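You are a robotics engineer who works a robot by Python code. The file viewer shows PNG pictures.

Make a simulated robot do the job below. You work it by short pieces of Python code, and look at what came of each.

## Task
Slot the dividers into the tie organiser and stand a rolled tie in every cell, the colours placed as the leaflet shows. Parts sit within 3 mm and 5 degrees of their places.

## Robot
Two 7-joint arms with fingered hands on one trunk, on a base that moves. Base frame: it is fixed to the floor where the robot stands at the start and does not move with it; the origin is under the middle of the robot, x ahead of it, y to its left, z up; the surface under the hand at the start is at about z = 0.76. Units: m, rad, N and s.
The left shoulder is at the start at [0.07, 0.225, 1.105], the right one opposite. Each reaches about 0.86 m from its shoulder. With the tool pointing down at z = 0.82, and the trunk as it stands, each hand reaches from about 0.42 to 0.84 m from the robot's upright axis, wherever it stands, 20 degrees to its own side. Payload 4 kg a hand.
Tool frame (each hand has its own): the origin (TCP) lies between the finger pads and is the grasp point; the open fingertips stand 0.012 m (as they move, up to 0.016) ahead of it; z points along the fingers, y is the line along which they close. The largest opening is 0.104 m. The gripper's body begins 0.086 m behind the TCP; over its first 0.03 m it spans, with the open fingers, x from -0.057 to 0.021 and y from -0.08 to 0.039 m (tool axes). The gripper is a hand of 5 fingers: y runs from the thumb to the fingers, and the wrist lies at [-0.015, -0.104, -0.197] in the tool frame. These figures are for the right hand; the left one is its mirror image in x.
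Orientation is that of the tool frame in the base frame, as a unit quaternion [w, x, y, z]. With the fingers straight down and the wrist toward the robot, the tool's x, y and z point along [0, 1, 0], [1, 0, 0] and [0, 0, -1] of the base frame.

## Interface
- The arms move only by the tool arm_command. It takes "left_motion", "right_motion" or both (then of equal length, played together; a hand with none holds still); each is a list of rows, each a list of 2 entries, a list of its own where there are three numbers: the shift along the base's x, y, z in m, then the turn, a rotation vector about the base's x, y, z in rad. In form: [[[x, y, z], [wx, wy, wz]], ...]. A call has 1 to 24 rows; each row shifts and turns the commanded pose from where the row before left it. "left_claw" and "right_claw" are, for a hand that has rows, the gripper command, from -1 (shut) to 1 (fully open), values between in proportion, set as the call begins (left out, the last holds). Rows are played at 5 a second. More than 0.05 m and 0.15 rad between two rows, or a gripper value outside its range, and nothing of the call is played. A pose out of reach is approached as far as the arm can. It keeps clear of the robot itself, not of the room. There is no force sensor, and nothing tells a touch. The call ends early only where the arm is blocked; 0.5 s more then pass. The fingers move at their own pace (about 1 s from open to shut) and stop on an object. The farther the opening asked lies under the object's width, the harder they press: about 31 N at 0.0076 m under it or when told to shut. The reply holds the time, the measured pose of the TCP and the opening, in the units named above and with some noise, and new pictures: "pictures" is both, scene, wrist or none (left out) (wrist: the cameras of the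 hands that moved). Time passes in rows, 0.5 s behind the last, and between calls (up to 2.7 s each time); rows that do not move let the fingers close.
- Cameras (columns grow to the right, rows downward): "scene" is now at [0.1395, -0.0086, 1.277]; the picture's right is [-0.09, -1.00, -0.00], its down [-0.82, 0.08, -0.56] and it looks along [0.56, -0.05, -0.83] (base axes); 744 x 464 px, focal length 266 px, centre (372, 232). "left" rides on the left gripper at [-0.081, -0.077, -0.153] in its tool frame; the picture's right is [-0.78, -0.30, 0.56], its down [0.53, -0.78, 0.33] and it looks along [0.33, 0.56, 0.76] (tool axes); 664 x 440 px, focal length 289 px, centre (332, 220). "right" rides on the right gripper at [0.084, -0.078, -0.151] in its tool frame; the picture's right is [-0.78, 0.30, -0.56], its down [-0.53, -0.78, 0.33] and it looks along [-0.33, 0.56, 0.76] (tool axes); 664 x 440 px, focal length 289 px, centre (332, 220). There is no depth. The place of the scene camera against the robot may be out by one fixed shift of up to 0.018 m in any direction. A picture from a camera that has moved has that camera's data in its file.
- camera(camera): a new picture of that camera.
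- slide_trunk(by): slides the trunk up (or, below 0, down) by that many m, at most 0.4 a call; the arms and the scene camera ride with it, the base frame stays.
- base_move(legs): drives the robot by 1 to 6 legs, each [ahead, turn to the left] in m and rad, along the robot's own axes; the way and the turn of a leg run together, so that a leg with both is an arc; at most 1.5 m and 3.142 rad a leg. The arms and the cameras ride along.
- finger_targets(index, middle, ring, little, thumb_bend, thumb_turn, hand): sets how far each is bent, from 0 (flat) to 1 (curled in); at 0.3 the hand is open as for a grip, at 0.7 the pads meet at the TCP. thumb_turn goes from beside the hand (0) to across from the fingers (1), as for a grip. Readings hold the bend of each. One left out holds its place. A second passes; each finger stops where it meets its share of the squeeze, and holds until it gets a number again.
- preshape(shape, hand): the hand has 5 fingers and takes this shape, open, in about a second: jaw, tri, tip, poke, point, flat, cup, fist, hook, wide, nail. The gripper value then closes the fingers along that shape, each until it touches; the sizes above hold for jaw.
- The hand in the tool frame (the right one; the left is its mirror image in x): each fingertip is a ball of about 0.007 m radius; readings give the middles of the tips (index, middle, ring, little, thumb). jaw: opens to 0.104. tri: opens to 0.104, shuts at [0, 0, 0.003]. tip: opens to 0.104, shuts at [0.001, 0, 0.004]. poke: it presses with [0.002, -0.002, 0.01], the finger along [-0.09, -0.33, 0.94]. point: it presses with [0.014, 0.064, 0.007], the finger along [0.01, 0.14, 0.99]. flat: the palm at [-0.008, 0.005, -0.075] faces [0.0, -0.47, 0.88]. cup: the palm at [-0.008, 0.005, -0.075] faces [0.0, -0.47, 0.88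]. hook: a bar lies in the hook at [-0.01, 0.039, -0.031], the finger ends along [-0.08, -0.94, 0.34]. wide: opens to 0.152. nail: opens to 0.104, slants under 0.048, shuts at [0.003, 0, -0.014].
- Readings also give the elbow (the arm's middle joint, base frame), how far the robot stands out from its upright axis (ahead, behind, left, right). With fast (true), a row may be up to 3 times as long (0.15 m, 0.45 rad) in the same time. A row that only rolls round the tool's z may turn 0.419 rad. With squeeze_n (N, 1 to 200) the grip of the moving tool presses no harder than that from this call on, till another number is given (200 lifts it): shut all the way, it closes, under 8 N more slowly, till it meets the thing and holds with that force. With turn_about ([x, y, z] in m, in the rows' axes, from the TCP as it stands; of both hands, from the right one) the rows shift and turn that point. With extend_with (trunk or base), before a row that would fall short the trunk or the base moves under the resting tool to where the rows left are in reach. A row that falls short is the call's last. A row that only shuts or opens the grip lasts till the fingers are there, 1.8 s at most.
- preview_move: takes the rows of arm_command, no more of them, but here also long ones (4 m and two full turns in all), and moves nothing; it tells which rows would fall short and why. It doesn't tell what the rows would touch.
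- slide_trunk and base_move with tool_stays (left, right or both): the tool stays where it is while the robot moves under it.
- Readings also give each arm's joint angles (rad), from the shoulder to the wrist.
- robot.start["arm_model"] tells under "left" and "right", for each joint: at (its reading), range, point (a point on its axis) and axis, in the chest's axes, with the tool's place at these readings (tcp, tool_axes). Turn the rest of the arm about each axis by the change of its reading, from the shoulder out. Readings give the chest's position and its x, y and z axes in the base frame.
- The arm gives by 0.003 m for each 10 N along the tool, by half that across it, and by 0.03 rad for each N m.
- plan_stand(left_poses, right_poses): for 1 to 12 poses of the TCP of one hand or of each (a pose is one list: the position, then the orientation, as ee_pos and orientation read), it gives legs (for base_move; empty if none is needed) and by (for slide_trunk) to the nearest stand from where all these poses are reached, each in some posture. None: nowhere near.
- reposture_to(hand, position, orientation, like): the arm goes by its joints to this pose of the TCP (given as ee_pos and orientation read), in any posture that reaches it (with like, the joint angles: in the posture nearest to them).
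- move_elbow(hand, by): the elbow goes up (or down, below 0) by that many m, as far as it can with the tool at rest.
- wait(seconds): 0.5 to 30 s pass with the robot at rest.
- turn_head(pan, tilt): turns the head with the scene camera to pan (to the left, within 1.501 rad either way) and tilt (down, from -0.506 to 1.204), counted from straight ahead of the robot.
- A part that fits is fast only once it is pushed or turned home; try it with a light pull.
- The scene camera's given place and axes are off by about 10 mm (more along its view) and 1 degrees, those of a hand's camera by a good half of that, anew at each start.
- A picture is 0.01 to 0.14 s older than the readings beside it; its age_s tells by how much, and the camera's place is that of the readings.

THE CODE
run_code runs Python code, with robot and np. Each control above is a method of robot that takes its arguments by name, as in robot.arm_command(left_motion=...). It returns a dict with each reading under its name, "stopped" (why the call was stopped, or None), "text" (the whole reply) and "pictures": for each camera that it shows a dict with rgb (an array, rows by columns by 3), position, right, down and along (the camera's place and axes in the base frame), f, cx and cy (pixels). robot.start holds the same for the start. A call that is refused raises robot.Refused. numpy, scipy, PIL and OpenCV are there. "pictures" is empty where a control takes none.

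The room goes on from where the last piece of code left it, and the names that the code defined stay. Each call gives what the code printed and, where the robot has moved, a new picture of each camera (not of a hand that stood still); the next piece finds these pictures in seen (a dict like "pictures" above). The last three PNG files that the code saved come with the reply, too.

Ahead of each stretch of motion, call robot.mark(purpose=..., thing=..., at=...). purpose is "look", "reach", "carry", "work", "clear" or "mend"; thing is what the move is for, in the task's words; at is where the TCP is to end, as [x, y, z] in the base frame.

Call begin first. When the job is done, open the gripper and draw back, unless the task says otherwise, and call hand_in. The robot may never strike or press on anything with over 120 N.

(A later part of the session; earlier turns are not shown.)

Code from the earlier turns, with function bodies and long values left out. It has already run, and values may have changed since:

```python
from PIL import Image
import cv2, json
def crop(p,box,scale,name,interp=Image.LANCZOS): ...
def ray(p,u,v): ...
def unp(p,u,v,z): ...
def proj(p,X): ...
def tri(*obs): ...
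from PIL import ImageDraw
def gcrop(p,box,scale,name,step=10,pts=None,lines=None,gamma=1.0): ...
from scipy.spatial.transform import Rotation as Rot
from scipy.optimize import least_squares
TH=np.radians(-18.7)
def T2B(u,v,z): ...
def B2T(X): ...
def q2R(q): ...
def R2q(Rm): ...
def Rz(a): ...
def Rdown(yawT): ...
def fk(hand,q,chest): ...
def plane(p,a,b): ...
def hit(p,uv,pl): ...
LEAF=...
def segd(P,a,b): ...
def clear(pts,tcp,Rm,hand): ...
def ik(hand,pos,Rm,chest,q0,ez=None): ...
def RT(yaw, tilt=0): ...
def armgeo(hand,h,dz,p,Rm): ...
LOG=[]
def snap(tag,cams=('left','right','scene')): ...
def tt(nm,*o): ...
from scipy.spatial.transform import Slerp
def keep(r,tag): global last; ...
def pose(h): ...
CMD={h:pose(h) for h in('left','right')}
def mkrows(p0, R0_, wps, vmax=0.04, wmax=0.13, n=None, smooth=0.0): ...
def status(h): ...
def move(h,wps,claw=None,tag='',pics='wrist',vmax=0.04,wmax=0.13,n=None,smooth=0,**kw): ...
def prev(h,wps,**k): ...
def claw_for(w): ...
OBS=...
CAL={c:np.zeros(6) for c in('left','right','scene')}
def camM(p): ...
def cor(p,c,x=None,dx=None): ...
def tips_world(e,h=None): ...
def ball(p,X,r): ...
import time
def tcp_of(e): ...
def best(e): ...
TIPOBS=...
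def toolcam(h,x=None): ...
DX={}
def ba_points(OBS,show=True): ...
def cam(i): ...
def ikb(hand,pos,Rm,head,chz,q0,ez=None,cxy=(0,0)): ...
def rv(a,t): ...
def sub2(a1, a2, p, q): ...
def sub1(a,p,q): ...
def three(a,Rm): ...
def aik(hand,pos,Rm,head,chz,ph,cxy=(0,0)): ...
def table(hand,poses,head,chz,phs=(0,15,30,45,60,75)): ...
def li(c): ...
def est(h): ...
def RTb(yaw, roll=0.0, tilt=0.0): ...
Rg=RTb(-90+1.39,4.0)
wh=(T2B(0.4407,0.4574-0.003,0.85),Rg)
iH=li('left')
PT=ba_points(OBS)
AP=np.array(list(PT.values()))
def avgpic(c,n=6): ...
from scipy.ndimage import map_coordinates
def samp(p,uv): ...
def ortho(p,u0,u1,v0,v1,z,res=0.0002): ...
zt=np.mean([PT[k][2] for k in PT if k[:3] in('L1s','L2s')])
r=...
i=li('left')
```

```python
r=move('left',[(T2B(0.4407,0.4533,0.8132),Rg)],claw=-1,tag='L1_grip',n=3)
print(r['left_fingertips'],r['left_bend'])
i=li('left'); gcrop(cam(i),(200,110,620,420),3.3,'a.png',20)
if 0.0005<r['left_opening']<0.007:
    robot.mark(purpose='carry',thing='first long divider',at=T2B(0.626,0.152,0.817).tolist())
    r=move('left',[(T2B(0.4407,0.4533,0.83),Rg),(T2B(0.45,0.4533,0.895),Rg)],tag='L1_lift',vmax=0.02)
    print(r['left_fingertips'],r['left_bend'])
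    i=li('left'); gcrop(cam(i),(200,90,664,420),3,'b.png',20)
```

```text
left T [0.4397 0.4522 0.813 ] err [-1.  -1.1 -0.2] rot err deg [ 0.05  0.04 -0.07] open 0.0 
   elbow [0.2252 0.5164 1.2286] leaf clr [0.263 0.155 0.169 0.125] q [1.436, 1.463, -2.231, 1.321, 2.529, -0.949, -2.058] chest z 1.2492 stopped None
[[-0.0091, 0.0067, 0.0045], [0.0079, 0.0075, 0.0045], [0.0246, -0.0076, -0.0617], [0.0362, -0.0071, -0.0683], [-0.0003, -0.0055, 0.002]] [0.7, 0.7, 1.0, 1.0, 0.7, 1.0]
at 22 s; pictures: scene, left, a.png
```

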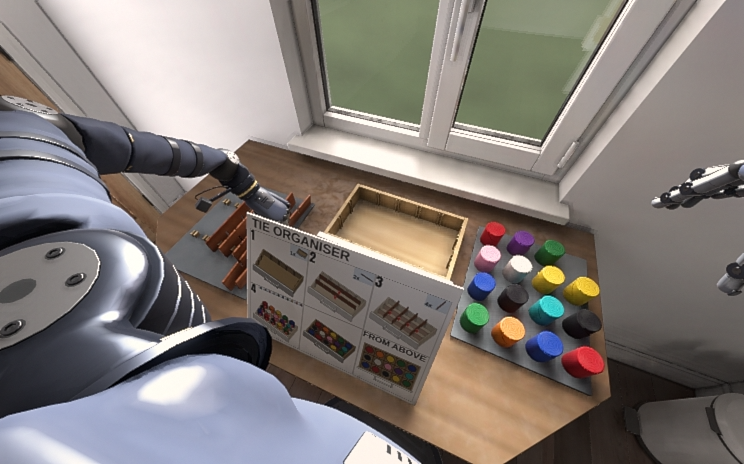

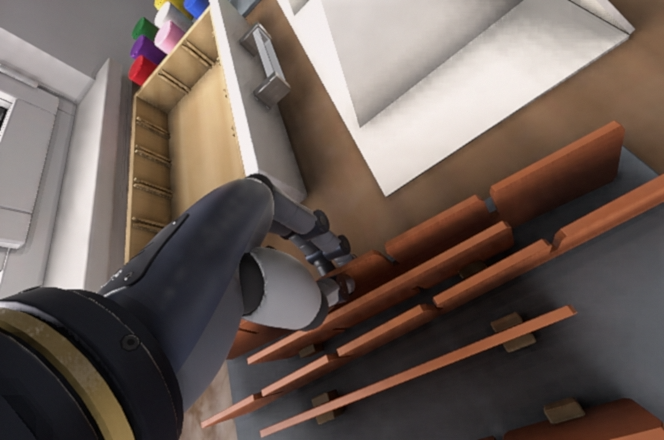

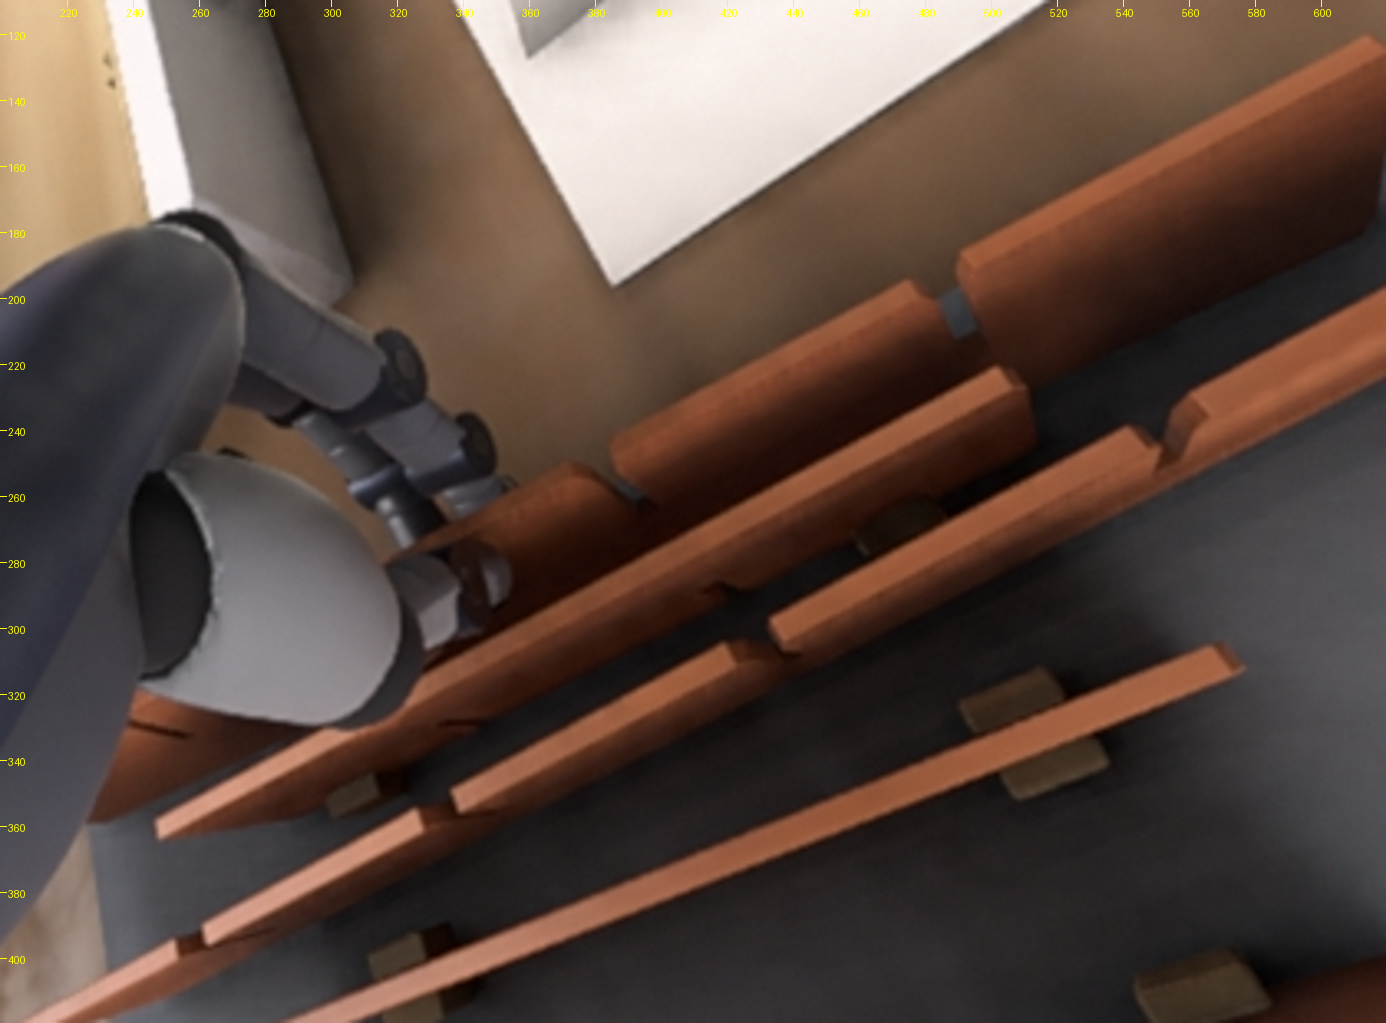

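```python
robot.mark(purpose='carry',thing='first long divider',at=T2B(0.626,0.152,0.817).tolist())
r=move('left',[(T2B(0.4407,0.4530,0.83),Rg),(T2B(0.45,0.4530,0.895),Rg)],tag='L1_lift',vmax=0.02)
print(r['left_fingertips'],r['left_bend'])
i=avgpic('left'); gcrop(cam(i),(200,90,664,420),3,'b.png',20)
```

```text
left T [0.4507 0.4522 0.8948] err [ 0.7 -0.8 -0.2] rot err deg [ 0.07 -0.07 -0.07] open 0.0 
   elbow [0.1885 0.528  1.2465] leaf clr [0.292 0.187 0.148 0.125] q [1.567, 1.595, -2.066, 1.436, 2.285, -1.136, -1.82] chest z 1.2551 stopped None
[[-0.0101, 0.0057, 0.0039], [0.0092, 0.0071, 0.004], [0.0246, -0.0036, -0.0654], [0.0378, -0.0046, -0.0695], [-0.0003, -0.0055, 0.002]] [0.7, 0.7, 1.0, 1.0, 0.7, 1.0]
at 24 s; pictures: scene, left, b.png
```

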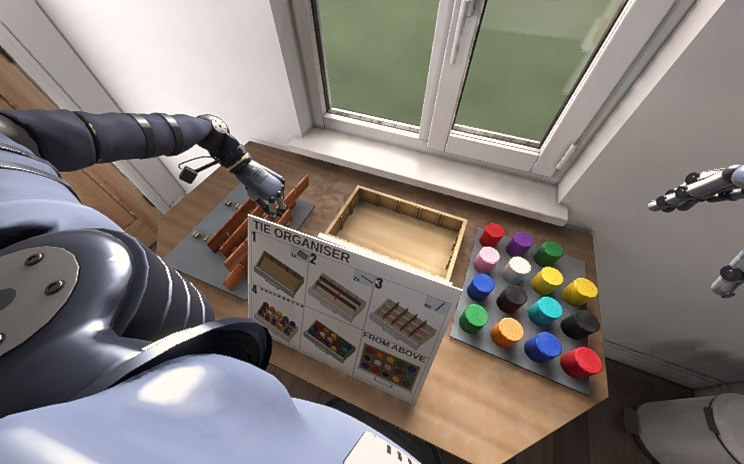

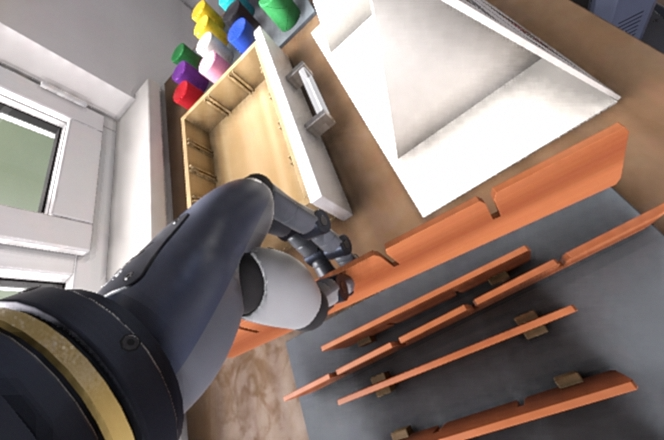

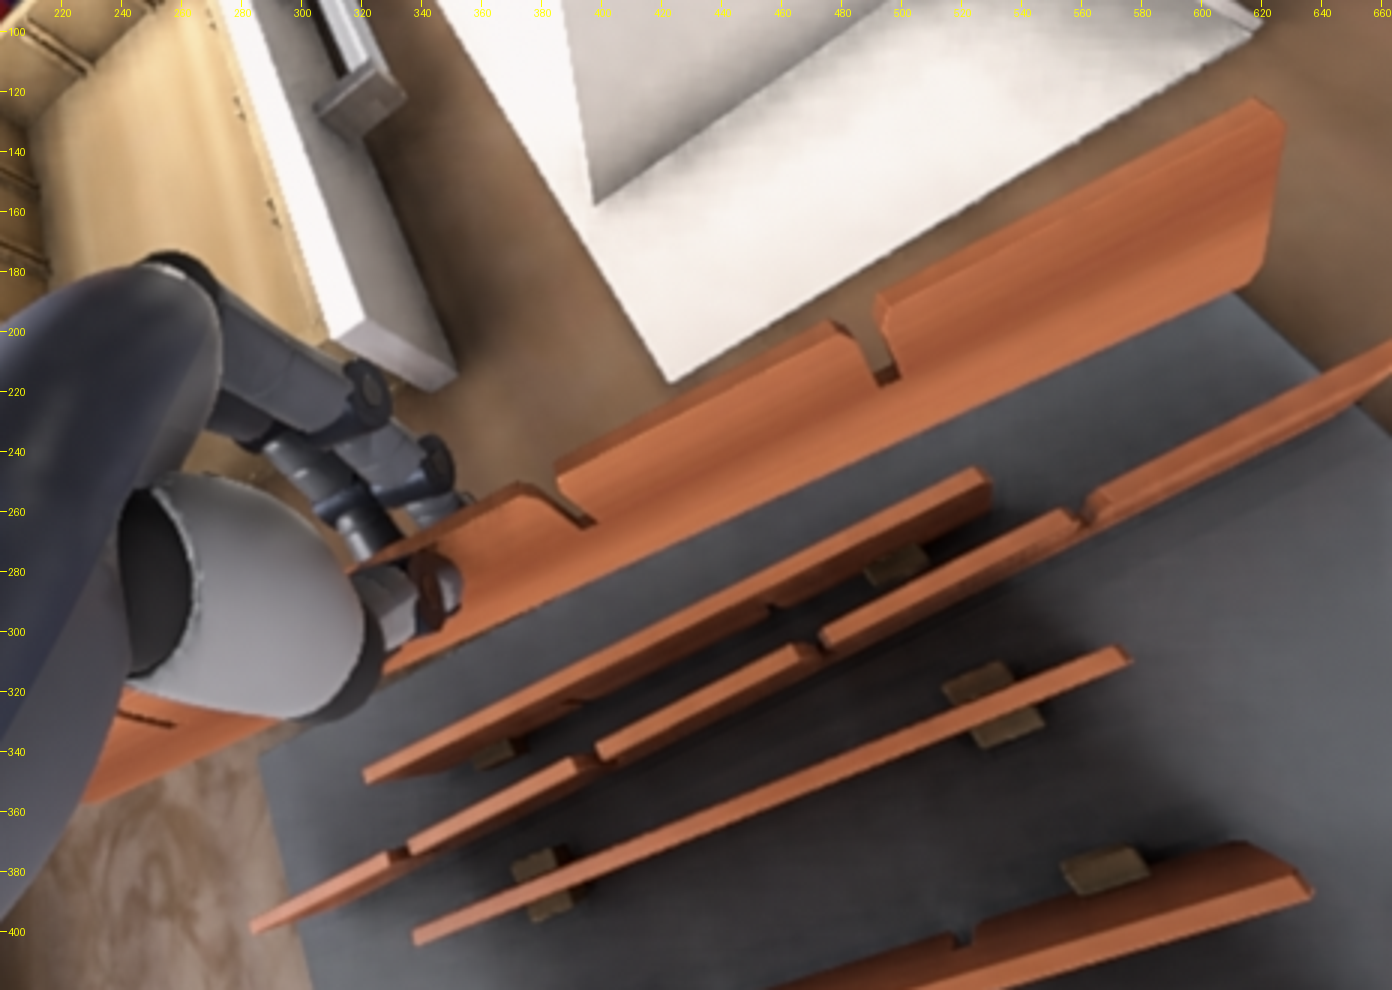

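```python
def planeview(p,O,ex,ez,s0,s1,h0,h1,name,res=0.00025,grid=0.01,lines=None,gamma=1):
    ss=np.arange(s0,s1,res); hs=np.arange(h1,h0,-res); Sg,Hg=np.meshgrid(ss,hs)
    X=O+Sg[...,None]*ex+Hg[...,None]*ez; a=samp(p,proj(p,X)); a=255*(np.clip(a,0,255)/255)**gamma
    im=Image.fromarray(a.astype(np.uint8)); d=ImageDraw.Draw(im)
    for s_ in np.arange(np.ceil(s0/grid)*grid,s1,grid):
        x=(s_-s0)/res; d.line([x,0,x,8],fill=(255,255,0)); d.text((x-8,9),'%d'%round(s_*1000),fill=(255,255,0))
    for h_ in np.arange(np.ceil(h0/grid)*grid,h1,grid):
        y=(h1-h_)/res; d.line([0,y,8,y],fill=(255,255,0)); d.text((10,y-5),'%d'%round(h_*1000),fill=(255,255,0))
    if lines is not None:
        for Ln in lines: d.line([((a_-s0)/res,(h1-b_)/res) for a_,b_ in Ln],fill=(0,255,0))
    if name: im.save(name)
    return a,ss,hs
ex=PT['L1s1']-PT['L1s4']; ex[2]=0; ex/=np.linalg.norm(ex); ez=np.array([0,0,1.]); ey=np.cross(ez,ex)
O=np.mean([PT['L1s%d'%k] for k in(1,2,3,4)],0); O[2]=0.817
print([ (PT[k]-O)@ex for k in('L1f','L1s1','L1s2','L1s3','L1s4','L1n')])
_=planeview(cam(iH),O+ey*0.0022,ex,ez,-0.18,0.0,-0.07,0.015,'a.png',res=0.00015,gamma=0.6)
_=planeview(cam(3),O-ey*0.0022,ex,ez,-0.18,0.18,-0.07,0.015,'b.png',res=0.00028,gamma=0.7)
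ex4=PT['S3f']-PT['S3n']; ex4[2]=0; ex4/=np.linalg.norm(ex4); O4=(PT['S3f']+PT['S3n'])/2; O4[2]=0.817; ey4=np.cross(ez,ex4)
_=planeview(cam(iH),O4-ey4*0.0022,ex4,ez,-0.11,0.11,-0.07,0.015,'c.png',res=0.00018,gamma=0.6)
```

```text
[np.float64(0.16501820379405144), np.float64(0.10150546207067344), np.float64(0.03344297350947515), np.float64(-0.03371520378530765), np.float64(-0.10123323179484074), np.float64(-0.16520968157429952)]
at 24 s; pictures: a.png, b.png, c.png
```

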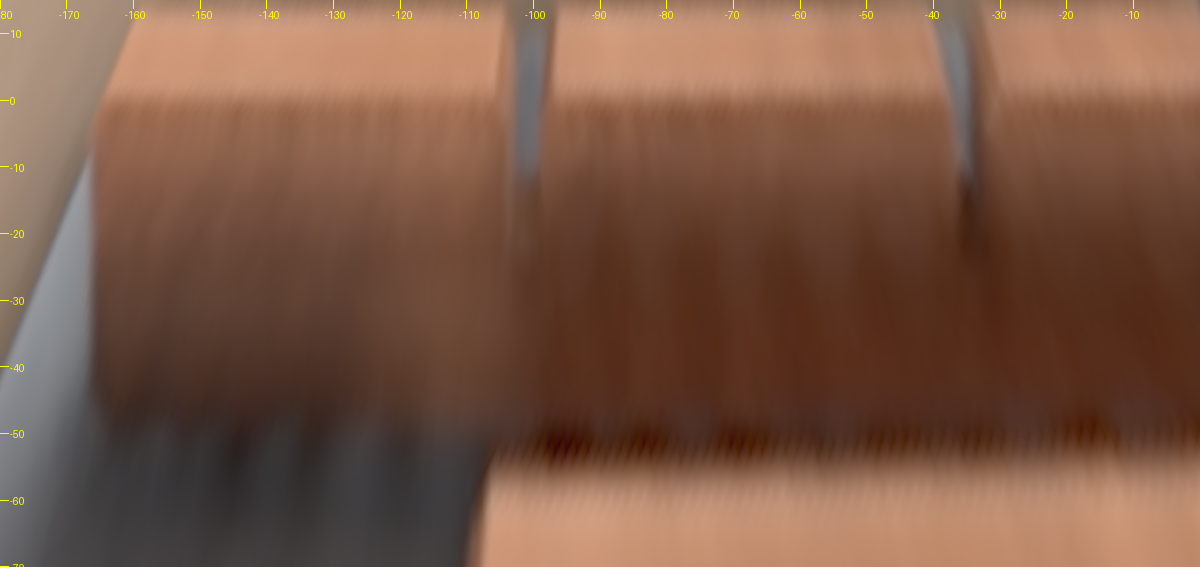

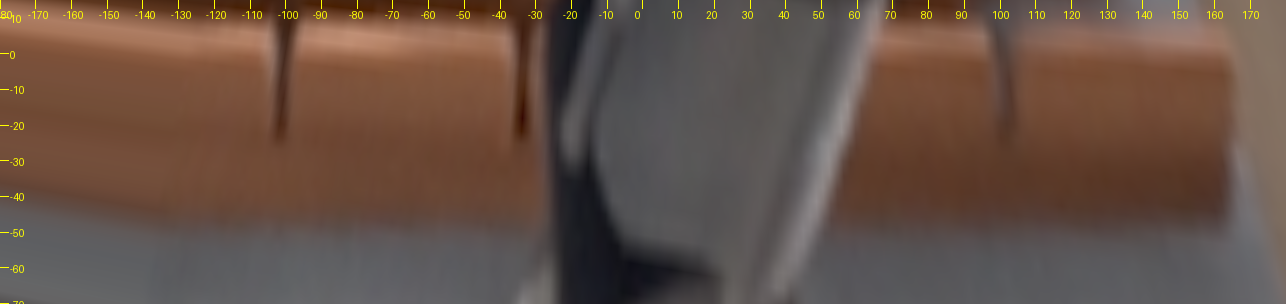

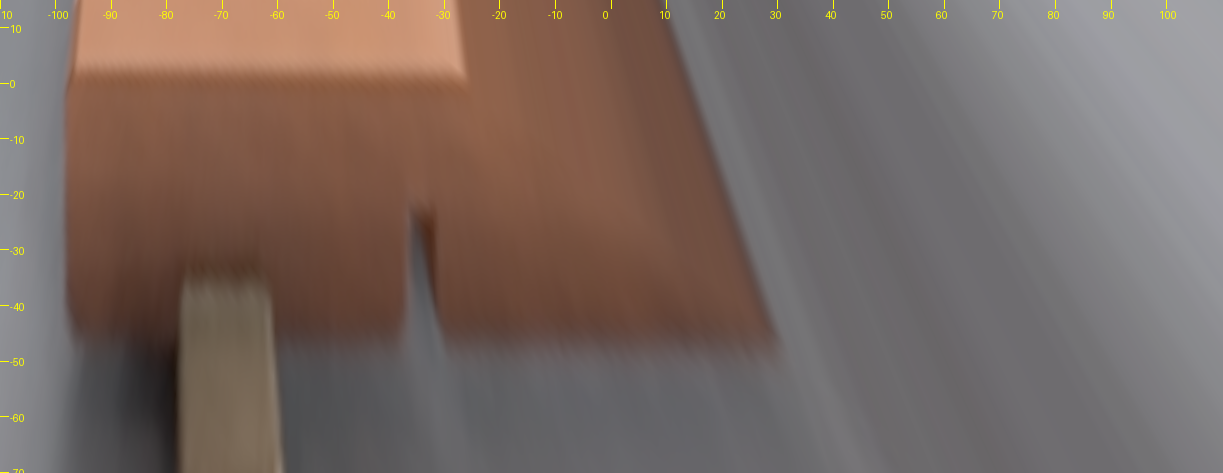

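```python
from scipy.ndimage import gaussian_filter
PH=0.049; PTK=0.0044; PITCH=0.0675
def outline(kind,H=None,HL=None):
    H=H or PH; a=HL or (0.166 if kind=='L' else 0.0984); c,ch=0.0018,0.005; w,wm=0.0026,0.0041
    sl=[-1.5,-0.5,0.5,1.5] if kind=='L' else [-0.5,0.5]
    pts=[(-a,-ch),(-a+c,0)]
    for k in sl:
        s_=k*PITCH; pts+=[(s_-wm,0),(s_-w,-ch),(s_-w,-H/2),(s_+w,-H/2),(s_+w,-ch),(s_+wm,0)]
    pts+=[(a-c,0),(a,-ch),(a,-H+ch),(a-c,-H),(-a+c,-H),(-a,-H+ch)]
    pts=np.array(pts)
    if kind=='S': pts=np.stack([pts[:,0],-H-pts[:,1]],1)[::-1]
    return pts   # clockwise in (s,h); plate frame: x along, y across, z up, origin top middle
def plate_geo(kind,**k):
    o=outline(kind,**k); n=len(o); A=np.stack([o[:,0],np.full(n,PTK/2),o[:,1]],1); B=A*[1,-1,1]
    d=np.roll(o,-1,0)-o; N=np.stack([-d[:,1],np.zeros(n),d[:,0]],1); N/=np.linalg.norm(N,axis=1)[:,None]
    E=[]; F=[A,B]
    for k in range(n):
        j=(k+1)%n
        E+=[(A[k],A[j],N[k],np.array([0,1,0.])),(B[k],B[j],N[k],np.array([0,-1,0.])),(A[j],B[j],N[k],N[j])]
        F.append(np.array([A[k],A[j],B[j],B[k]]))
    return E,F
def polymask(polys,shape,ss=1):
    m=np.zeros((shape[0]*ss,shape[1]*ss),np.uint8)
    for P_ in polys: cv2.fillPoly(m,[np.round(((np.asarray(P_,float)+0.5)*ss-0.5)*16).astype(np.int32)],1,shift=4)
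    return m
HANDL=[(0,283),(100,288),(150,233),(215,183),(255,168),(277,176),(327,203),(335,226),(354,233),(361,255),(361,300),(347,310),(330,320),(320,335),(290,334),(245,324),(230,362),(192,414),(187,440),(0,440)]
def inmask(m,uv,ss=1):
    x=np.round((uv[:,0]+0.5)*ss-0.5).astype(int);y=np.round((uv[:,1]+0.5)*ss-0.5).astype(int)
    ok=(x>=0)&(y>=0)&(x<m.shape[1])&(y<m.shape[0]); o=np.zeros(len(uv),bool); o[ok]=m[y[ok],x[ok]]>0; return o
def sample_segs(p,segs,step=3.0,trim=1.5):
    X=[];D=[];K=[]
    for k,(a,b) in enumerate(segs):
        if min((a-p['position'])@p['along'],(b-p['position'])@p['along'])<0.03: continue
        ua,ub=proj(p,np.array([a,b])); l=np.linalg.norm(ub-ua)
        if l<2*trim+0.5: continue
        n=int(min(200,max(1,(l-2*trim)/step)))
        for t in (np.linspace(trim/l,1-trim/l,n) if n>1 else [0.5]): X.append(a+t*(b-a));D.append((b-a)/np.linalg.norm(b-a));K.append(k)
    return np.array(X).reshape(-1,3),np.array(D).reshape(-1,3),np.array(K,int)
def normals(p,X,D):
    uv=proj(p,X); t=proj(p,X+1e-4*D)-uv; t/=np.linalg.norm(t,axis=1)[:,None]; return uv,t,np.stack([-t[:,1],t[:,0]],1)
def search(p,uv,t,n,rad,thr=4.0):
    ks=np.arange(-rad-1,rad+1.01,0.25); Q=uv[:,None,None,:]+ks[None,:,None,None]*n[:,None,None,:]+np.array([-1,0,1])[None,None,:,None]*t[:,None,None,:]
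    a=samp(p,Q).mean(2); 
    from scipy.ndimage import gaussian_filter1d
    g=np.linalg.norm(gaussian_filter1d(a,2.0,axis=1,order=1),axis=2)*4
    pk=np.zeros_like(g,bool); pk[:,1:-1]=(g[:,1:-1]>=g[:,:-2])&(g[:,1:-1]>g[:,2:]); pk[:,np.abs(ks)>rad]=False
    sc=np.where(pk,g*np.exp(-0.5*(ks/(0.7*rad))**2),0); j=np.clip(sc.argmax(1),1,len(ks)-2); I=np.arange(len(uv))
    y0,y1,y2=g[I,j-1],g[I,j],g[I,j+1]; off=ks[j]+0.25*np.clip(0.5*(y0-y2)/(y0-2*y1+y2-1e-9),-1,1)
    H_,W_=np.asarray(p['rgb']).shape[:2]
    ok=(sc[I,j]>0)&(y1>thr)&(uv[:,0]>rad+1)&(uv[:,1]>rad+1)&(uv[:,0]<W_-rad-2)&(uv[:,1]<H_-rad-2)
    return uv+off[:,None]*n,ok
def plate_sil(p,geo,t,Rm,masks=(),step=3.0):
    E,F=geo; c=Rm.T@(p['position']-t)
    segs=[(Rm@a+t,Rm@b+t) for a,b,n1,n2 in E if ((c-a)@n1>0)!=((c-a)@n2>0)]
    X,D,K=sample_segs(p,segs,step); uv,tt_,n=normals(p,X,D); sh=np.asarray(p['rgb']).shape
    m=polymask([proj(p,f_@Rm.T+t) for f_ in F],sh,4)
    ok=inmask(m,uv+n,4)!=inmask(m,uv-n,4)
    if len(masks): ok&=~inmask(polymask(masks,sh),uv)
    return X[ok],uv[ok],tt_[ok],n[ok]
def fit_plate(views,kind,t,Rm,rads=(5,3,2,1.5),prior=(0.01,0.2),geo=None,verbose=True):
    geo=geo or plate_geo(kind); t0,R0_=t.copy(),Rm.copy()
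    for rad in rads:
        M=[]
        for p,masks,w in views:
            X,uv,tt_,n=plate_sil(p,geo,t,Rm,masks); m,ok=search(p,uv,tt_,n,rad); M.append((p,(X[ok]-t)@Rm,m[ok],n[ok],w))
        def f(x):
            R_=Rm@Rot.from_rotvec(x[3:]).as_matrix(); t_=t+Rm@x[:3]
            return np.concatenate([w*((proj(p,Xo@R_.T+t_)-m)*n).sum(1) for p,Xo,m,n,w in M]+[(t_-t0)/prior[0]*0.5,Rot.from_matrix(R0_.T@R_).as_rotvec()/prior[1]*0.5])
        r=least_squares(f,np.zeros(6),loss='cauchy',f_scale=max(0.3,rad/4),x_scale=[1e-3]*3+[1e-2]*3)
        t=t+Rm@r.x[:3]; Rm=Rm@Rot.from_rotvec(r.x[3:]).as_matrix()
    sd=np.sqrt(np.diag(np.linalg.inv(r.jac.T@r.jac)))*0.5
    if verbose: print('n',[len(m[1]) for m in M],'med res',np.median(np.abs(r.fun)).round(2),'sd mm',(sd[:3]*1000).round(2),'deg',np.degrees(sd[3:]).round(2))
    return t,Rm
def plate_lines(p,kind,t,Rm,**k):
    o=outline(kind,**k); Ls=[]
    for y in (PTK/2,-PTK/2):
        A=np.stack([o[:,0],np.full(len(o),y),o[:,1]],1); A=np.vstack([A,A[:1]]); Ls.append([tuple(q) for q in proj(p,A@Rm.T+t)])
    return Ls
def pnp(p,pts,t,Rm):
    Xo=np.array([a for a,b in pts]);uv=np.array([b for a,b in pts])
    r=least_squares(lambda x:np.concatenate([(proj(p,Xo@(Rm@Rot.from_rotvec(x[3:]).as_matrix()).T+t+x[:3])-uv).ravel(),x[:3]*50,x[3:]*3]),np.zeros(6),x_scale=0.01)
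    print('pnp res',r.fun[:-6].round(1)); return t+r.x[:3],Rm@Rot.from_rotvec(r.x[3:]).as_matrix()
FLIP=np.diag([1,-1,-1.])
def showinhand(t,Rm): print('in hand mm',(t*1000).round(2),'rot deg (roll,pitch,yaw in plate axes)',np.degrees(Rot.from_matrix(FLIP.T@Rm).as_rotvec()).round(2))
def handcam(i):
    p=toolcam(LOG[i]['cam']); p['rgb']=LOG[i]['p']['rgb']; return p
i=li('left'); hc=handcam(i); c3=lambda x,y:(x/3+199.5,y/3+89.5)
pts=[((-0.1642,-PTK/2,0),c3(1254,97)),((-0.166,PTK/2,-0.044),c3(1261,272)),((-0.10125+0.0026,PTK/2,-0.0245),c3(878,387)),((-0.10125-0.0026,PTK/2,-0.0245),c3(900,377)),((-0.03375-0.0026,PTK/2,-0.0245),c3(597,522)),((-0.03375-0.0041,-PTK/2,0),c3(553,460)),((-0.10125+0.0041,-PTK/2,0),c3(830,320)),((0.10125,PTK/2,-0.0245),c3(176,726)),((0.1642,PTK/2,-0.049),c3(95,803))]
tI,RI=pnp(hc,pts,np.array([0,0,-0.004]),FLIP.copy()); showinhand(tI,RI)
tI,RI=fit_plate([(hc,[HANDL],1)],'L',tI,RI,rads=(3,2,1.5,1.5)); showinhand(tI,RI)
gcrop(hc,(200,100,650,380),3.1,'a.png',20,lines=plate_lines(hc,'L',tI,RI))
for H in (0.047,0.048,0.05,0.051):
    t_,R_=fit_plate([(hc,[HANDL],1)],'L',tI,RI,rads=(3,2,1.5,1.5),geo=plate_geo('L',H=H)); print(H); showinhand(t_,R_)
```

```text
pnp res [-0.7  0.8  0.3 -1.8 -0.3  1.5  1.2  0.6  1.3  0.1 -0.5  0.2 -0.2 -0.9 -1.  -0.4  0.1 -0.2]
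in hand mm [-1.25  2.49 -4.08] rot deg (roll,pitch,yaw in plate axes) [ 8.38 -0.39 -3.8 ]
n [225] med res 0.07 sd mm [0.14 0.27 0.5 ] deg [0.09 0.2  0.1 ]
in hand mm [-1.33  1.56 -4.61] rot deg (roll,pitch,yaw in plate axes) [ 7.79 -0.4  -3.53]
n [224] med res 0.08 sd mm [0.14 0.33 0.55] deg [0.1 0.2 0.1]
0.047
in hand mm [-1.51  1.27 -5.6 ] rot deg (roll,pitch,yaw in plate axes) [ 9.01 -1.03 -3.26]
n [226] med res 0.08 sd mm [0.13 0.29 0.5 ] deg [0.09 0.18 0.09]
0.048
in hand mm [-1.41  1.46 -4.97] rot deg (roll,pitch,yaw in plate axes) [ 8.39 -0.67 -3.41]
n [225] med res 0.08 sd mm [0.16 0.31 0.59] deg [0.09 0.25 0.12]
0.05
in hand mm [-1.25  1.58 -4.44] rot deg (roll,pitch,yaw in plate axes) [ 7.2  -0.19 -3.61]
n [224] med res 0.08 sd mm [0.17 0.35 0.68] deg [0.09 0.28 0.13]
0.051
in hand mm [-1.25  1.47 -4.62] rot deg (roll,pitch,yaw in plate axes) [ 6.62 -0.14 -3.62]
at 24 s; pictures: a.png
```

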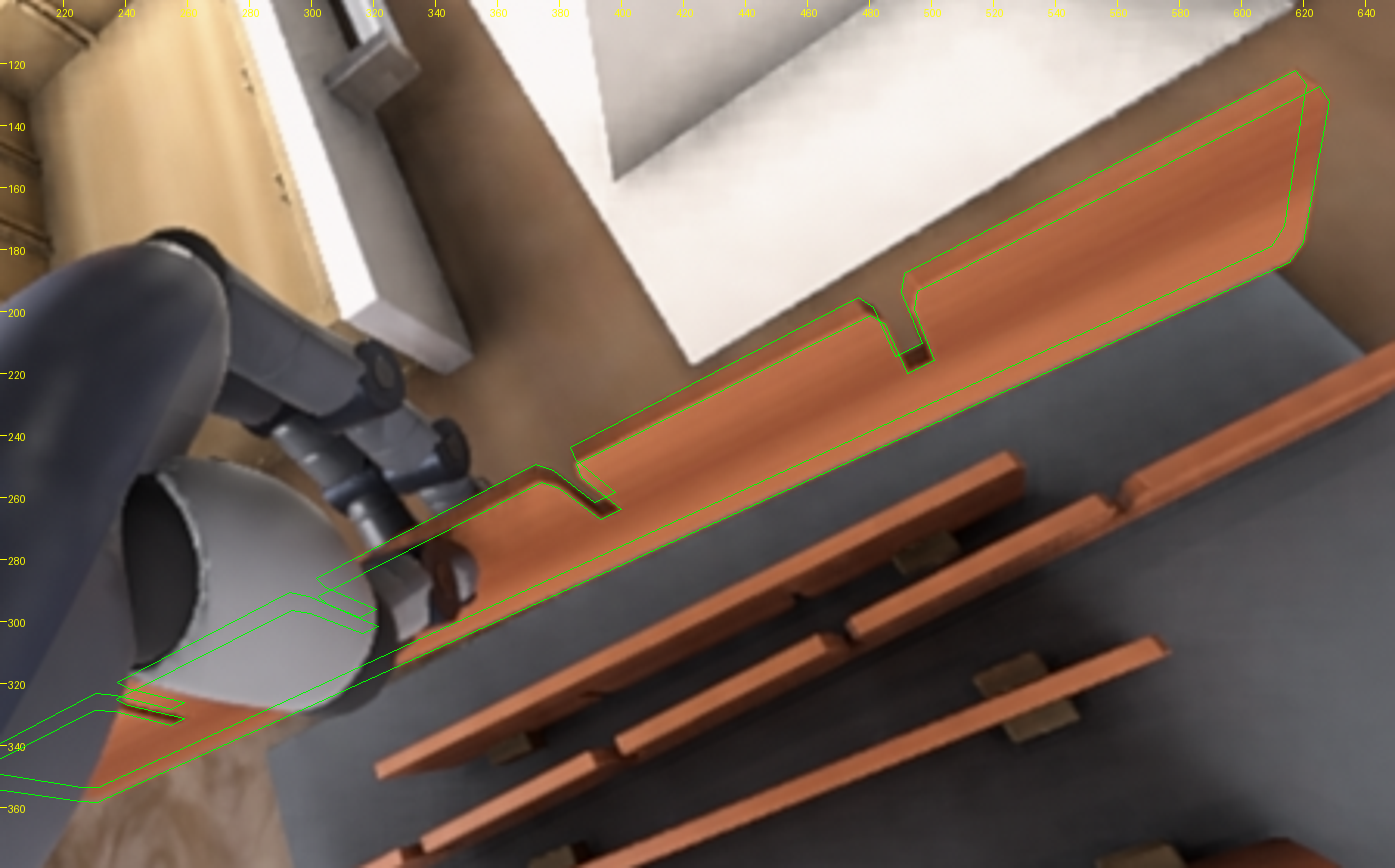

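```python
# drawer model: u,v centre, yaw(deg), inner half sizes, wall, rim z, panel thickness, panel half length, panel z
DP=np.array([0.5925,0.1519,-1.0,0.1002,0.1673,0.010,0.8225,0.0157,0.1855,0.8315])
def dframe(D=None):
    D=DP if D is None else D; return T2B(D[0],D[1],0),Rz(TH+np.radians(D[2]))
def D2B(x,y,z,D=None):
    o,Rm=dframe(D); return o+Rm@np.array([x,y,z])
def B2D(X,D=None):
    o,Rm=dframe(D); return (np.asarray(X)-o)@Rm
def dsegs(D):
    b,a,w,z,pt,pa,pz=D[3:]; o,Rm=dframe(D); f=-b-w
    S_=[((b,-a,z),(b,a,z)),((-b,a,z),(b,a,z)),((-b,-a,z),(b,-a,z)),((-b,-a,z),(-b,a,z)),
        ((b+w,-a-w,z),(b+w,a+w,z)),((-b,a+w,z),(b+w,a+w,z)),((-b,-a-w,z),(b+w,-a-w,z)),
        ((f,-pa,pz),(f,pa,pz)),((f-pt,-pa,pz),(f-pt,pa,pz)),((f,pa,pz),(f-pt,pa,pz)),((f,-pa,pz),(f-pt,-pa,pz))]
    return np.array(S_)@Rm.T+o
HANDLO=[(0,283),(100,288),(150,233),(215,183),(255,168),(277,176),(327,185),(340,215),(358,233),(365,255),(365,330),(392,360),(388,388),(330,380),(290,358),(245,330),(230,362),(192,414),(187,440),(0,440)]
HANDR=[(664-x,y) for x,y in HANDLO]
def leafmask(p):
    a,b=PT['LTL'],PT['LTR']; return proj(p,np.array([a+[0.006,0,0.004],b+[0.006,0,0.004],T2B(0.212,-0.04,0.762),T2B(0.197,0.39,0.762)]))
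EXTRA={}
def masks_for(i,p):
    c=LOG[i]['cam']; m=[leafmask(p)] if c=='scene' else [HANDLO if c=='left' else HANDR]
    return m+EXTRA.get(i,[])
def dmeas(i,p,D,rad,step=4):
    Sg=dsegs(D); X,Dr,K=sample_segs(p,list(Sg),step,trim=3); uv,t,n=normals(p,X,Dr)
    m,ok=search(p,uv,t,n,rad,thr=6); ok&=~inmask(polymask(masks_for(i,p),np.asarray(p['rgb']).shape),uv)
    # front wall's inner edge is hidden by the panel when seen from low in front
    cD=B2D(p['position'],D)
    if (-D[3]-D[5]-cD[0])/(cD[2]-D[9])>0.6: ok&=K!=3
    al=((X-Sg[K,0])*(Sg[K,1]-Sg[K,0])).sum(1)/((Sg[K,1]-Sg[K,0])**2).sum(1)
    return K[ok],al[ok],m[ok],n[ok]
def ba_all(EI,rads=(2,1.5),show=False):
    global DP
    ids=sorted(set(OBS)|set(EI)); cams=['left','right','scene']
    names=sorted({n for o in OBS.values() for n in o if sum(n in o2 for o2 in OBS.values())>=2})
    for rad in rads:
        M={i:dmeas(i,cam(i),DP,rad) for i in EI}
        nb=28+6*len(ids)
        def f(x,det=False):
            D=x[18:28]; Sg=dsegs(D); X=dict(zip(names,x[nb:].reshape(-1,3))); res=[];Dd={}
            for k,i in enumerate(ids):
                c=LOG[i]['cam']; j=cams.index(c); dx=x[28+6*k:34+6*k]; p=cor(best(LOG[i]),c,x[6*j:6*j+6],dx)
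                if i in OBS:
                    ns=[n for n in OBS[i] if n in X]; res.append((proj(p,np.array([X[n] for n in ns]))-np.array([OBS[i][n] for n in ns])).ravel()/0.4)
                if i in M:
                    K,al,m,n=M[i]; e=((proj(p,Sg[K,0]+al[:,None]*(Sg[K,1]-Sg[K,0]))-m)*n).sum(1); res.append(e/0.7); Dd[i]=(len(e),[round(float(np.median(e[K==k_])),2) if (K==k_).sum()>2 else None for k_ in range(11)])
                res.append(dx/np.array([0.0015]*3+[0.0006]*3)*(1 if c!='scene' else 0.7))
            for j,c in enumerate(cams):
                res.append(x[6*j:6*j+6]/(np.array([0.01]*3+[0.006]*3)*(2 if c=='scene' else 1)))
                if TIPOBS.get(c): res.append((proj(toolcam(c,x[6*j:6*j+6]),np.array([a for a,b in TIPOBS[c]]))-np.array([b for a,b in TIPOBS[c]])).ravel()/0.9)
            return Dd if det else np.concatenate(res)
        x0=np.concatenate([CAL['left'],CAL['right'],CAL['scene'],DP,np.ravel([DX.get(i,np.zeros(6)) for i in ids]),np.ravel([PT[n] for n in names])])
        r=least_squares(f,x0,loss='soft_l1',f_scale=1.5,x_scale='jac',max_nfev=12)
        for j,c in enumerate(cams): CAL[c]=r.x[6*j:6*j+6]
        DP=r.x[18:28]
        for k,i in enumerate(ids): DX[i]=r.x[28+6*k:34+6*k]
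        PT.update(zip(names,r.x[nb:].reshape(-1,3)))
    sd=np.sqrt(np.diag(np.linalg.inv(r.jac.T@r.jac)))
    for j,c in enumerate(cams): print(c,np.degrees(CAL[c][:3]).round(2),(CAL[c][3:]*1000).round(1),'sd',np.degrees(sd[6*j:6*j+3]).round(2),(sd[6*j+3:6*j+6]*1000).round(1))
    print('DP',DP,'\nsd',sd[18:28])
    for i,v in f(r.x,True).items(): print(i,LOG[i]['tag'],LOG[i]['cam'],v,(DX[i][3:]*1000).round(1),np.degrees(DX[i][:3]).round(2))
EI=[0,1,2,3,4,5,7,10,12,13,14,15,li('left')]
t0=time.time(); ba_all(EI); print(time.time()-t0)
```

```text
left [ 0.03 -0.09 -0.24] [ -5.2  -3.9 -10.5] sd [0.1  0.08 0.15] [0.4 0.6 1.2]
right [0.09 0.28 0.43] [ 8.3 -1.3 -3.9] sd [0.15 0.19 0.15] [2.3 1.5 1.7]
scene [0.07 0.25 0.43] [-3.4  0.6 11.6] sd [0.13 0.18 0.17] [2.4 1.7 1.9]
DP [ 0.592   0.1522 -0.8653  0.0997  0.1674  0.0102  0.8228  0.0159  0.1857  0.8315] 
sd [0.0008 0.0007 0.1768 0.0002 0.0004 0.0001 0.001  0.0001 0.0005 0.001 ]
0 start scene (100, [-0.04, -0.24, 0.1, None, -0.06, -0.26, -0.1, None, None, None, None]) [ 0.4 -0.   0.1] [ 0.06 -0.01 -0.03]
1 start right (265, [0.05, None, 0.04, -0.07, -0.0, None, -0.03, -0.16, 0.17, None, None]) [ 0.  -0.1  0.2] [-0.04 -0.01 -0.  ]
2 start left (441, [-0.12, 0.12, -0.21, 0.11, 0.08, 0.03, 0.35, 0.07, -0.22, None, None]) [-0.  -0.3 -0.3] [0.   0.01 0.02]
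3 up left (421, [0.0, 0.02, -0.07, -0.0, 0.02, 0.08, 0.11, -0.0, 0.06, None, None]) [-0.1 -0.1 -0.6] [-0.02  0.04 -0.01]
4 up right (275, [0.12, None, 0.05, -0.06, -0.07, None, -0.2, -0.09, 0.12, None, None]) [ 0.  -0.1  0. ] [ 0.01 -0.03 -0.01]
5 up scene (151, [-0.0, -0.14, 0.21, 0.21, -0.06, -0.12, -0.01, -0.35, None, None, None]) [ 0.3  0.1 -0.4] [ 0.01 -0.01  0.03]
7 L_a left (381, [0.04, -0.14, 0.02, 0.06, 0.05, 0.21, -0.06, 0.09, -0.11, None, None]) [-0.4  0.3  0.4] [-0.04 -0.   -0.  ]
10 L_c left (158, [0.1, None, 0.23, -0.09, -0.04, None, -0.28, 0.02, 0.09, None, None]) [ 0.1  0.7 -0.2] [ 0.03 -0.02  0.02]
12 head scene (158, [0.06, -0.04, 0.06, 0.23, 0.03, -0.02, -0.07, -0.78, None, None, None]) [-0.7 -0.1  0.3] [-0.08  0.01 -0.01]
13 L_d left (154, [0.12, None, 0.24, -0.07, -0.01, None, -0.23, 0.0, 0.07, None, None]) [-0. -0. -0.] [-0.02 -0.    0.05]
14 L_d right (270, [0.06, None, 0.07, -0.07, -0.09, None, -0.09, -0.04, 0.09, None, None]) [-0.   0.2 -0.1] [0.03 0.04 0.01]
15 L1_hover left (189, [0.03, None, 0.34, None, -0.13, None, -0.38, 0.02, 0.05, None, None]) [0.1 0.  0.5] [0.01 0.01 0.01]
18 L1_lift left (210, [0.06, None, 0.29, -0.13, -0.09, None, -0.27, 0.1, 0.06, None, None]) [ 0.4 -0.3  0.2] [-0.01 -0.02 -0.05]
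39.38741374015808
at 24 s; pictures: none, as the robot has not moved
```

```python
tI,RI=fit_plate([(handcam(li('left')),[HANDL],1)],'L',tI,RI,rads=(2,1.5)); showinhand(tI,RI)
SL=0.0338
def plate_goal(kind,off,z,ds=0,dn=0):
    o,Rd=dframe()
    if kind=='L': return D2B(off+dn,ds,z),Rd@np.array([[0,-1,0],[1,0,0],[0,0,1.]])
    return D2B(ds,off+dn,z),Rd.copy()
def tcp_for(pg):
    Rt=pg[1]@RI.T; return pg[0]-Rt@tI,Rt
g=tcp_for(plate_goal('L',SL,0.880)); print(B2T(g[0]),B2T(g[1].T))
def mid(Ra,Rb,f): return Slerp([0,1],Rot.from_matrix(np.array([Ra,Rb])))(f).as_matrix()
Rs=CMD['left'][1]
wps=[(T2B(0.54,0.41,0.905),mid(Rs,g[1],0.15)),(T2B(0.60,0.28,0.91),mid(Rs,g[1],0.62)),(g[0]+[0,0,0.02],g[1]),g]
def platecheck(wps,kind,**k):
    p,Rm=CMD['left']; o=outline(kind); A=np.stack([o[:,0],0*o[:,0],o[:,1]],1)@RI.T+tI
    for d,w in mkrows(p,Rm,wps,**k):
        p=p+d;Rm=Rot.from_rotvec(w).as_matrix()@Rm; X=B2T(A@Rm.T+p); cb=p+Rm@np.array([-0.1,-0.1,-0.18])
        print(B2T(p).round(3),'umin %.3f umax %.3f zmin %.3f'%(X[:,0].min(),X[:,0].max(),X[:,2].min()),'cam-leaf %.3f'%np.linalg.norm(LEAF-cb,axis=1).min())
platecheck(wps,'L',smooth=1,vmax=0.035,wmax=0.12)
prev('left',wps,smooth=1,vmax=0.035,wmax=0.12)
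for ph in (0,15,30,45): print(ph,[(q.round(2),cl.round(3)) for q,mg,cl,cc,E in aik('left',*g,-0.524,1.255,ph)])
```

```text
n [225] med res 0.07 sd mm [0.14 0.27 0.5 ] deg [0.09 0.2  0.1 ]
in hand mm [-1.31  1.43 -4.71] rot deg (roll,pitch,yaw in plate axes) [ 7.78 -0.46 -3.58]
[0.6249 0.1529 0.8751] [[-0.0466  0.9988 -0.0122]
 [ 0.9897  0.0478  0.1351]
 [ 0.1355 -0.0058 -0.9908]]
[0.469 0.444 0.897] umin 0.302 umax 0.634 zmin 0.853 cam-leaf 0.143
[0.497 0.431 0.9  ] umin 0.330 umax 0.661 zmin 0.855 cam-leaf 0.128
[0.524 0.415 0.903] umin 0.359 umax 0.687 zmin 0.857 cam-leaf 0.117
[0.543 0.397 0.905] umin 0.382 umax 0.702 zmin 0.857 cam-leaf 0.104
[0.555 0.377 0.906] umin 0.400 umax 0.708 zmin 0.857 cam-leaf 0.092
[0.564 0.357 0.907] umin 0.417 umax 0.709 zmin 0.857 cam-leaf 0.090
[0.574 0.337 0.908] umin 0.437 umax 0.708 zmin 0.857 cam-leaf 0.093
[0.583 0.316 0.909] umin 0.459 umax 0.705 zmin 0.858 cam-leaf 0.097
[0.592 0.296 0.909] umin 0.482 umax 0.701 zmin 0.858 cam-leaf 0.102
[0.6   0.274 0.909] umin 0.506 umax 0.693 zmin 0.858 cam-leaf 0.108
[0.606 0.25  0.906] umin 0.529 umax 0.682 zmin 0.857 cam-leaf 0.113
[0.611 0.225 0.904] umin 0.552 umax 0.669 zmin 0.855 cam-leaf 0.119
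[0.616 0.2   0.901] umin 0.576 umax 0.656 zmin 0.853 cam-leaf 0.127
[0.62  0.176 0.897] umin 0.600 umax 0.641 zmin 0.851 cam-leaf 0.136
[0.624 0.159 0.889] umin 0.622 umax 0.627 zmin 0.845 cam-leaf 0.145
[0.625 0.153 0.875] umin 0.623 umax 0.628 zmin 0.831 cam-leaf 0.144
every row is in reach
left fingertips at the last pose, as now bent (base frame): [[0.643, -0.067, 0.872], [0.65, -0.05, 0.872], [0.635, -0.028, 0.94], [0.636, -0.016, 0.943], [0.635, -0.055, 0.872]]
0 [(array([ 1.04,  0.93, -1.51,  1.79,  0.36, -1.07,  1.48]), array([0.126, 0.099, 0.138, 0.169])), (array([ 1.04,  0.93, -1.51,  1.79, -2.78,  1.07, -1.66]), array([0.126, 0.099, 0.138, 0.169]))]
15 [(array([ 1.36,  0.9 , -1.93,  1.79,  0.4 , -0.99,  1.71]), array([0.18 , 0.125, 0.138, 0.169])), (array([ 1.36,  0.9 , -1.93,  1.79, -2.74,  0.99, -1.44]), array([0.18 , 0.125, 0.138, 0.169]))]
30 [(array([ 1.62,  0.8 , -2.3 ,  1.79,  0.42, -0.9 ,  1.94]), array([0.229, 0.135, 0.138, 0.169])), (array([ 1.62,  0.8 , -2.3 ,  1.79, -2.72,  0.9 , -1.2 ]), array([0.229, 0.135, 0.138, 0.169]))]
45 []
at 24 s; pictures: scene
```

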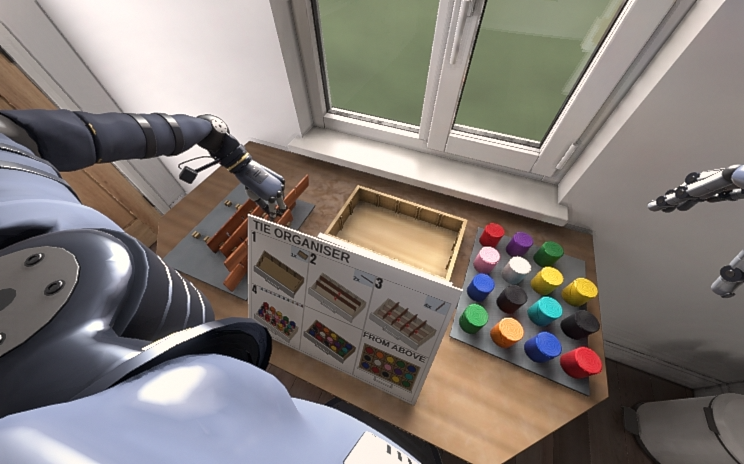

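```python
r=move('left',wps,tag='L1_over',smooth=1,vmax=0.035,wmax=0.12,pics='both')
i=avgpic('left'); iR=None
PR=snap('L1_over',('right',))
```

```text
left T [0.6246 0.1506 0.8743] err [-0.3 -2.3 -0.8] rot err deg [ 0.14 -0.01  0.26] open 0.0 
   elbow [0.3668 0.409  1.1873] leaf clr [0.164 0.12  0.139 0.169] q [1.272, 0.92, -1.808, 1.792, 0.393, -1.025, 1.642] chest z 1.2552 stopped None
at 27 s; pictures: scene, left
```

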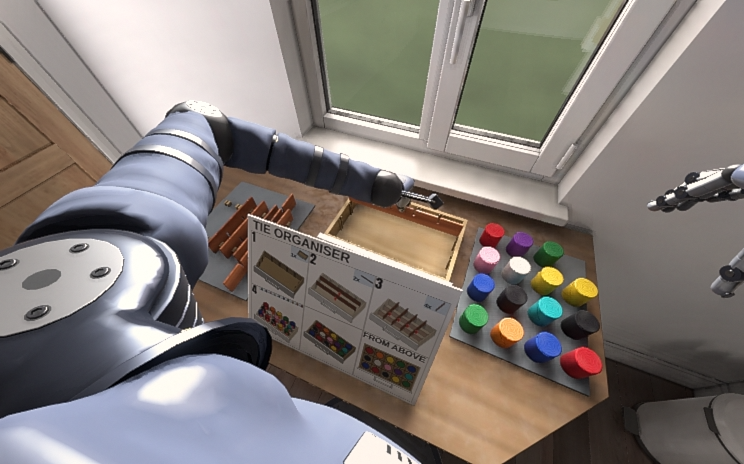

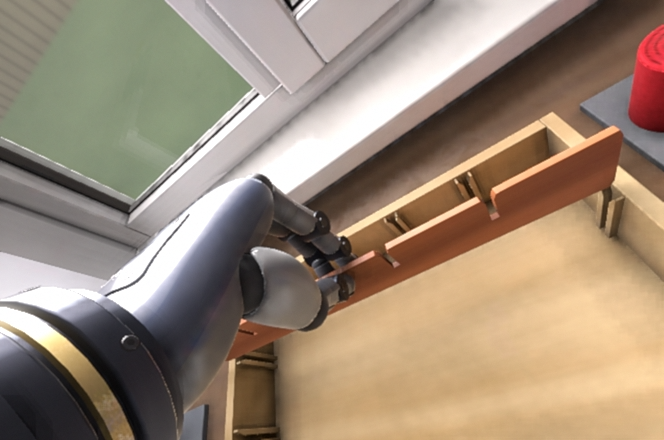

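```python
iO=li('left')
tI,RI=fit_plate([(handcam(iO),[HANDL],1)],'L',tI,RI,rads=(3,2,1.5)); showinhand(tI,RI)
def platemask(p,kind,t,Rm,grow=3):
    o=outline(kind); a=o[:,0].max(); c=np.array([[x,y,z] for x in(-a,a) for y in(-PTK/2,PTK/2) for z in(0,-PH)])
    uv=proj(p,c@Rm.T+t); uv=np.concatenate([uv+d for d in([grow,grow],[-grow,grow],[grow,-grow],[-grow,-grow])]); return cv2.convexHull(uv.astype(np.float32))[:,0,:]
def cam2tcp(p,h='left'):
    tc=toolcam(h); Rt=camM(p)@camM(tc).T; return p['position']-Rt@tc['position'],Rt
def refine_cam(i,rads=(3,2,1.5),verbose=True):
    dx=np.zeros(6); c=LOG[i]['cam']
    for rad in rads:
        K,al,m,n=dmeas(i,cor(best(LOG[i]),c,None,dx),DP,rad,step=3); Sg=dsegs(DP); X=Sg[K,0]+al[:,None]*(Sg[K,1]-Sg[K,0])
        f=lambda x:np.concatenate([((proj(cor(best(LOG[i]),c,None,x),X)-m)*n).sum(1)/0.7,x/np.array([0.002]*3+[0.0008]*3)])
        r=least_squares(f,dx,loss='soft_l1',x_scale=1e-3); dx=r.x
    DX[i]=dx; e=r.fun[:-6]*0.7
    if verbose: print('cam shift',B2T(dx[3:]*1000).round(2),np.degrees(B2T(dx[:3])).round(2),{int(k):(int((K==k).sum()),round(float(np.median(e[K==k])),2)) for k in set(K)})
    return cam(i)
EXTRA[iO]=[platemask(handcam(iO),'L',tI,RI)]
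p=refine_cam(iO)
tT,RT_=cam2tcp(p); tP,RP=tT+RT_@tI,RT_@RI
def report(kind,tP,RP):
    a=outline(kind)[:,0].max()
    for nm,x in (('near/right',-a),('middle',0),('far/left',a)): print(nm,'top',(B2D(tP+RP@[x,0,0])*1000).round(1),'bottom',(B2D(tP+RP@[x,0,-PH])*1000).round(1))
report('L',tP,RP)
RIB=dict(gap=0.0058,w=0.0025,d=0.005,top=0.819,floor=0.771)
def riblines(p):
    Ls=[];b,a=DP[3],DP[4];g=RIB['gap']/2
    for sg in(-1,1):
        for k in(-1,1):
            for s2 in(-1,1):
                c=k*SL; Ls.append([tuple(proj(p,D2B(*q))) for q in[(c+s2*g,sg*a,RIB['top']),(c+s2*(g+RIB['w']),sg*a,RIB['top']),(c+s2*(g+RIB['w']),sg*(a-RIB['d']),RIB['top']),(c+s2*g,sg*(a-RIB['d']),RIB['top']),(c+s2*g,sg*(a-RIB['d']),RIB['floor'])]])
        for k in(-3,-1,1,3):
            for s2 in(-1,1):
                c=k*SL; Ls.append([tuple(proj(p,D2B(q[1],q[0],q[2]))) for q in[(c+s2*g,sg*b,RIB['top']),(c+s2*(g+RIB['w']),sg*b,RIB['top']),(c+s2*(g+RIB['w']),sg*(b-RIB['d']),RIB['top']),(c+s2*g,sg*(b-RIB['d']),RIB['top']),(c+s2*g,sg*(b-RIB['d']),RIB['floor'])]])
    return Ls
def dlines(p): return [[tuple(q) for q in proj(p,s_)] for s_ in dsegs(DP)]
gcrop(p,(530,100,664,260),8,'a.png',10)
gcrop(p,(530,100,664,260),8,'b.png',10,lines=dlines(p)+riblines(p)+plate_lines(p,'L',tP,RP))
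gcrop(p,(205,310,315,440),9,'c.png',10,lines=dlines(p)+riblines(p),gamma=0.7)
```

```text
n [211] med res 0.09 sd mm [0.26 0.45 0.79] deg [0.11 0.33 0.17]
in hand mm [-1.58  0.6  -5.62] rot deg (roll,pitch,yaw in plate axes) [ 7.56 -1.52 -2.84]
cam shift [-1.7   1.01  1.08] [-0.3  -0.12 -0.07] {0: (58, -0.3), 1: (25, 0.13), 2: (48, -0.46), 4: (62, 0.28), 5: (23, -0.15), 6: (54, 0.29)}
near/right top [  35.  -167.2  879. ] bottom [  35.3 -166.5  830.1]
middle top [ 32.   -1.3 881.6] bottom [ 32.3  -0.5 832.7]
far/left top [ 29.  164.7 884.2] bottom [ 29.3 165.5 835.3]
at 27 s; pictures: a.png, b.png, c.png
```

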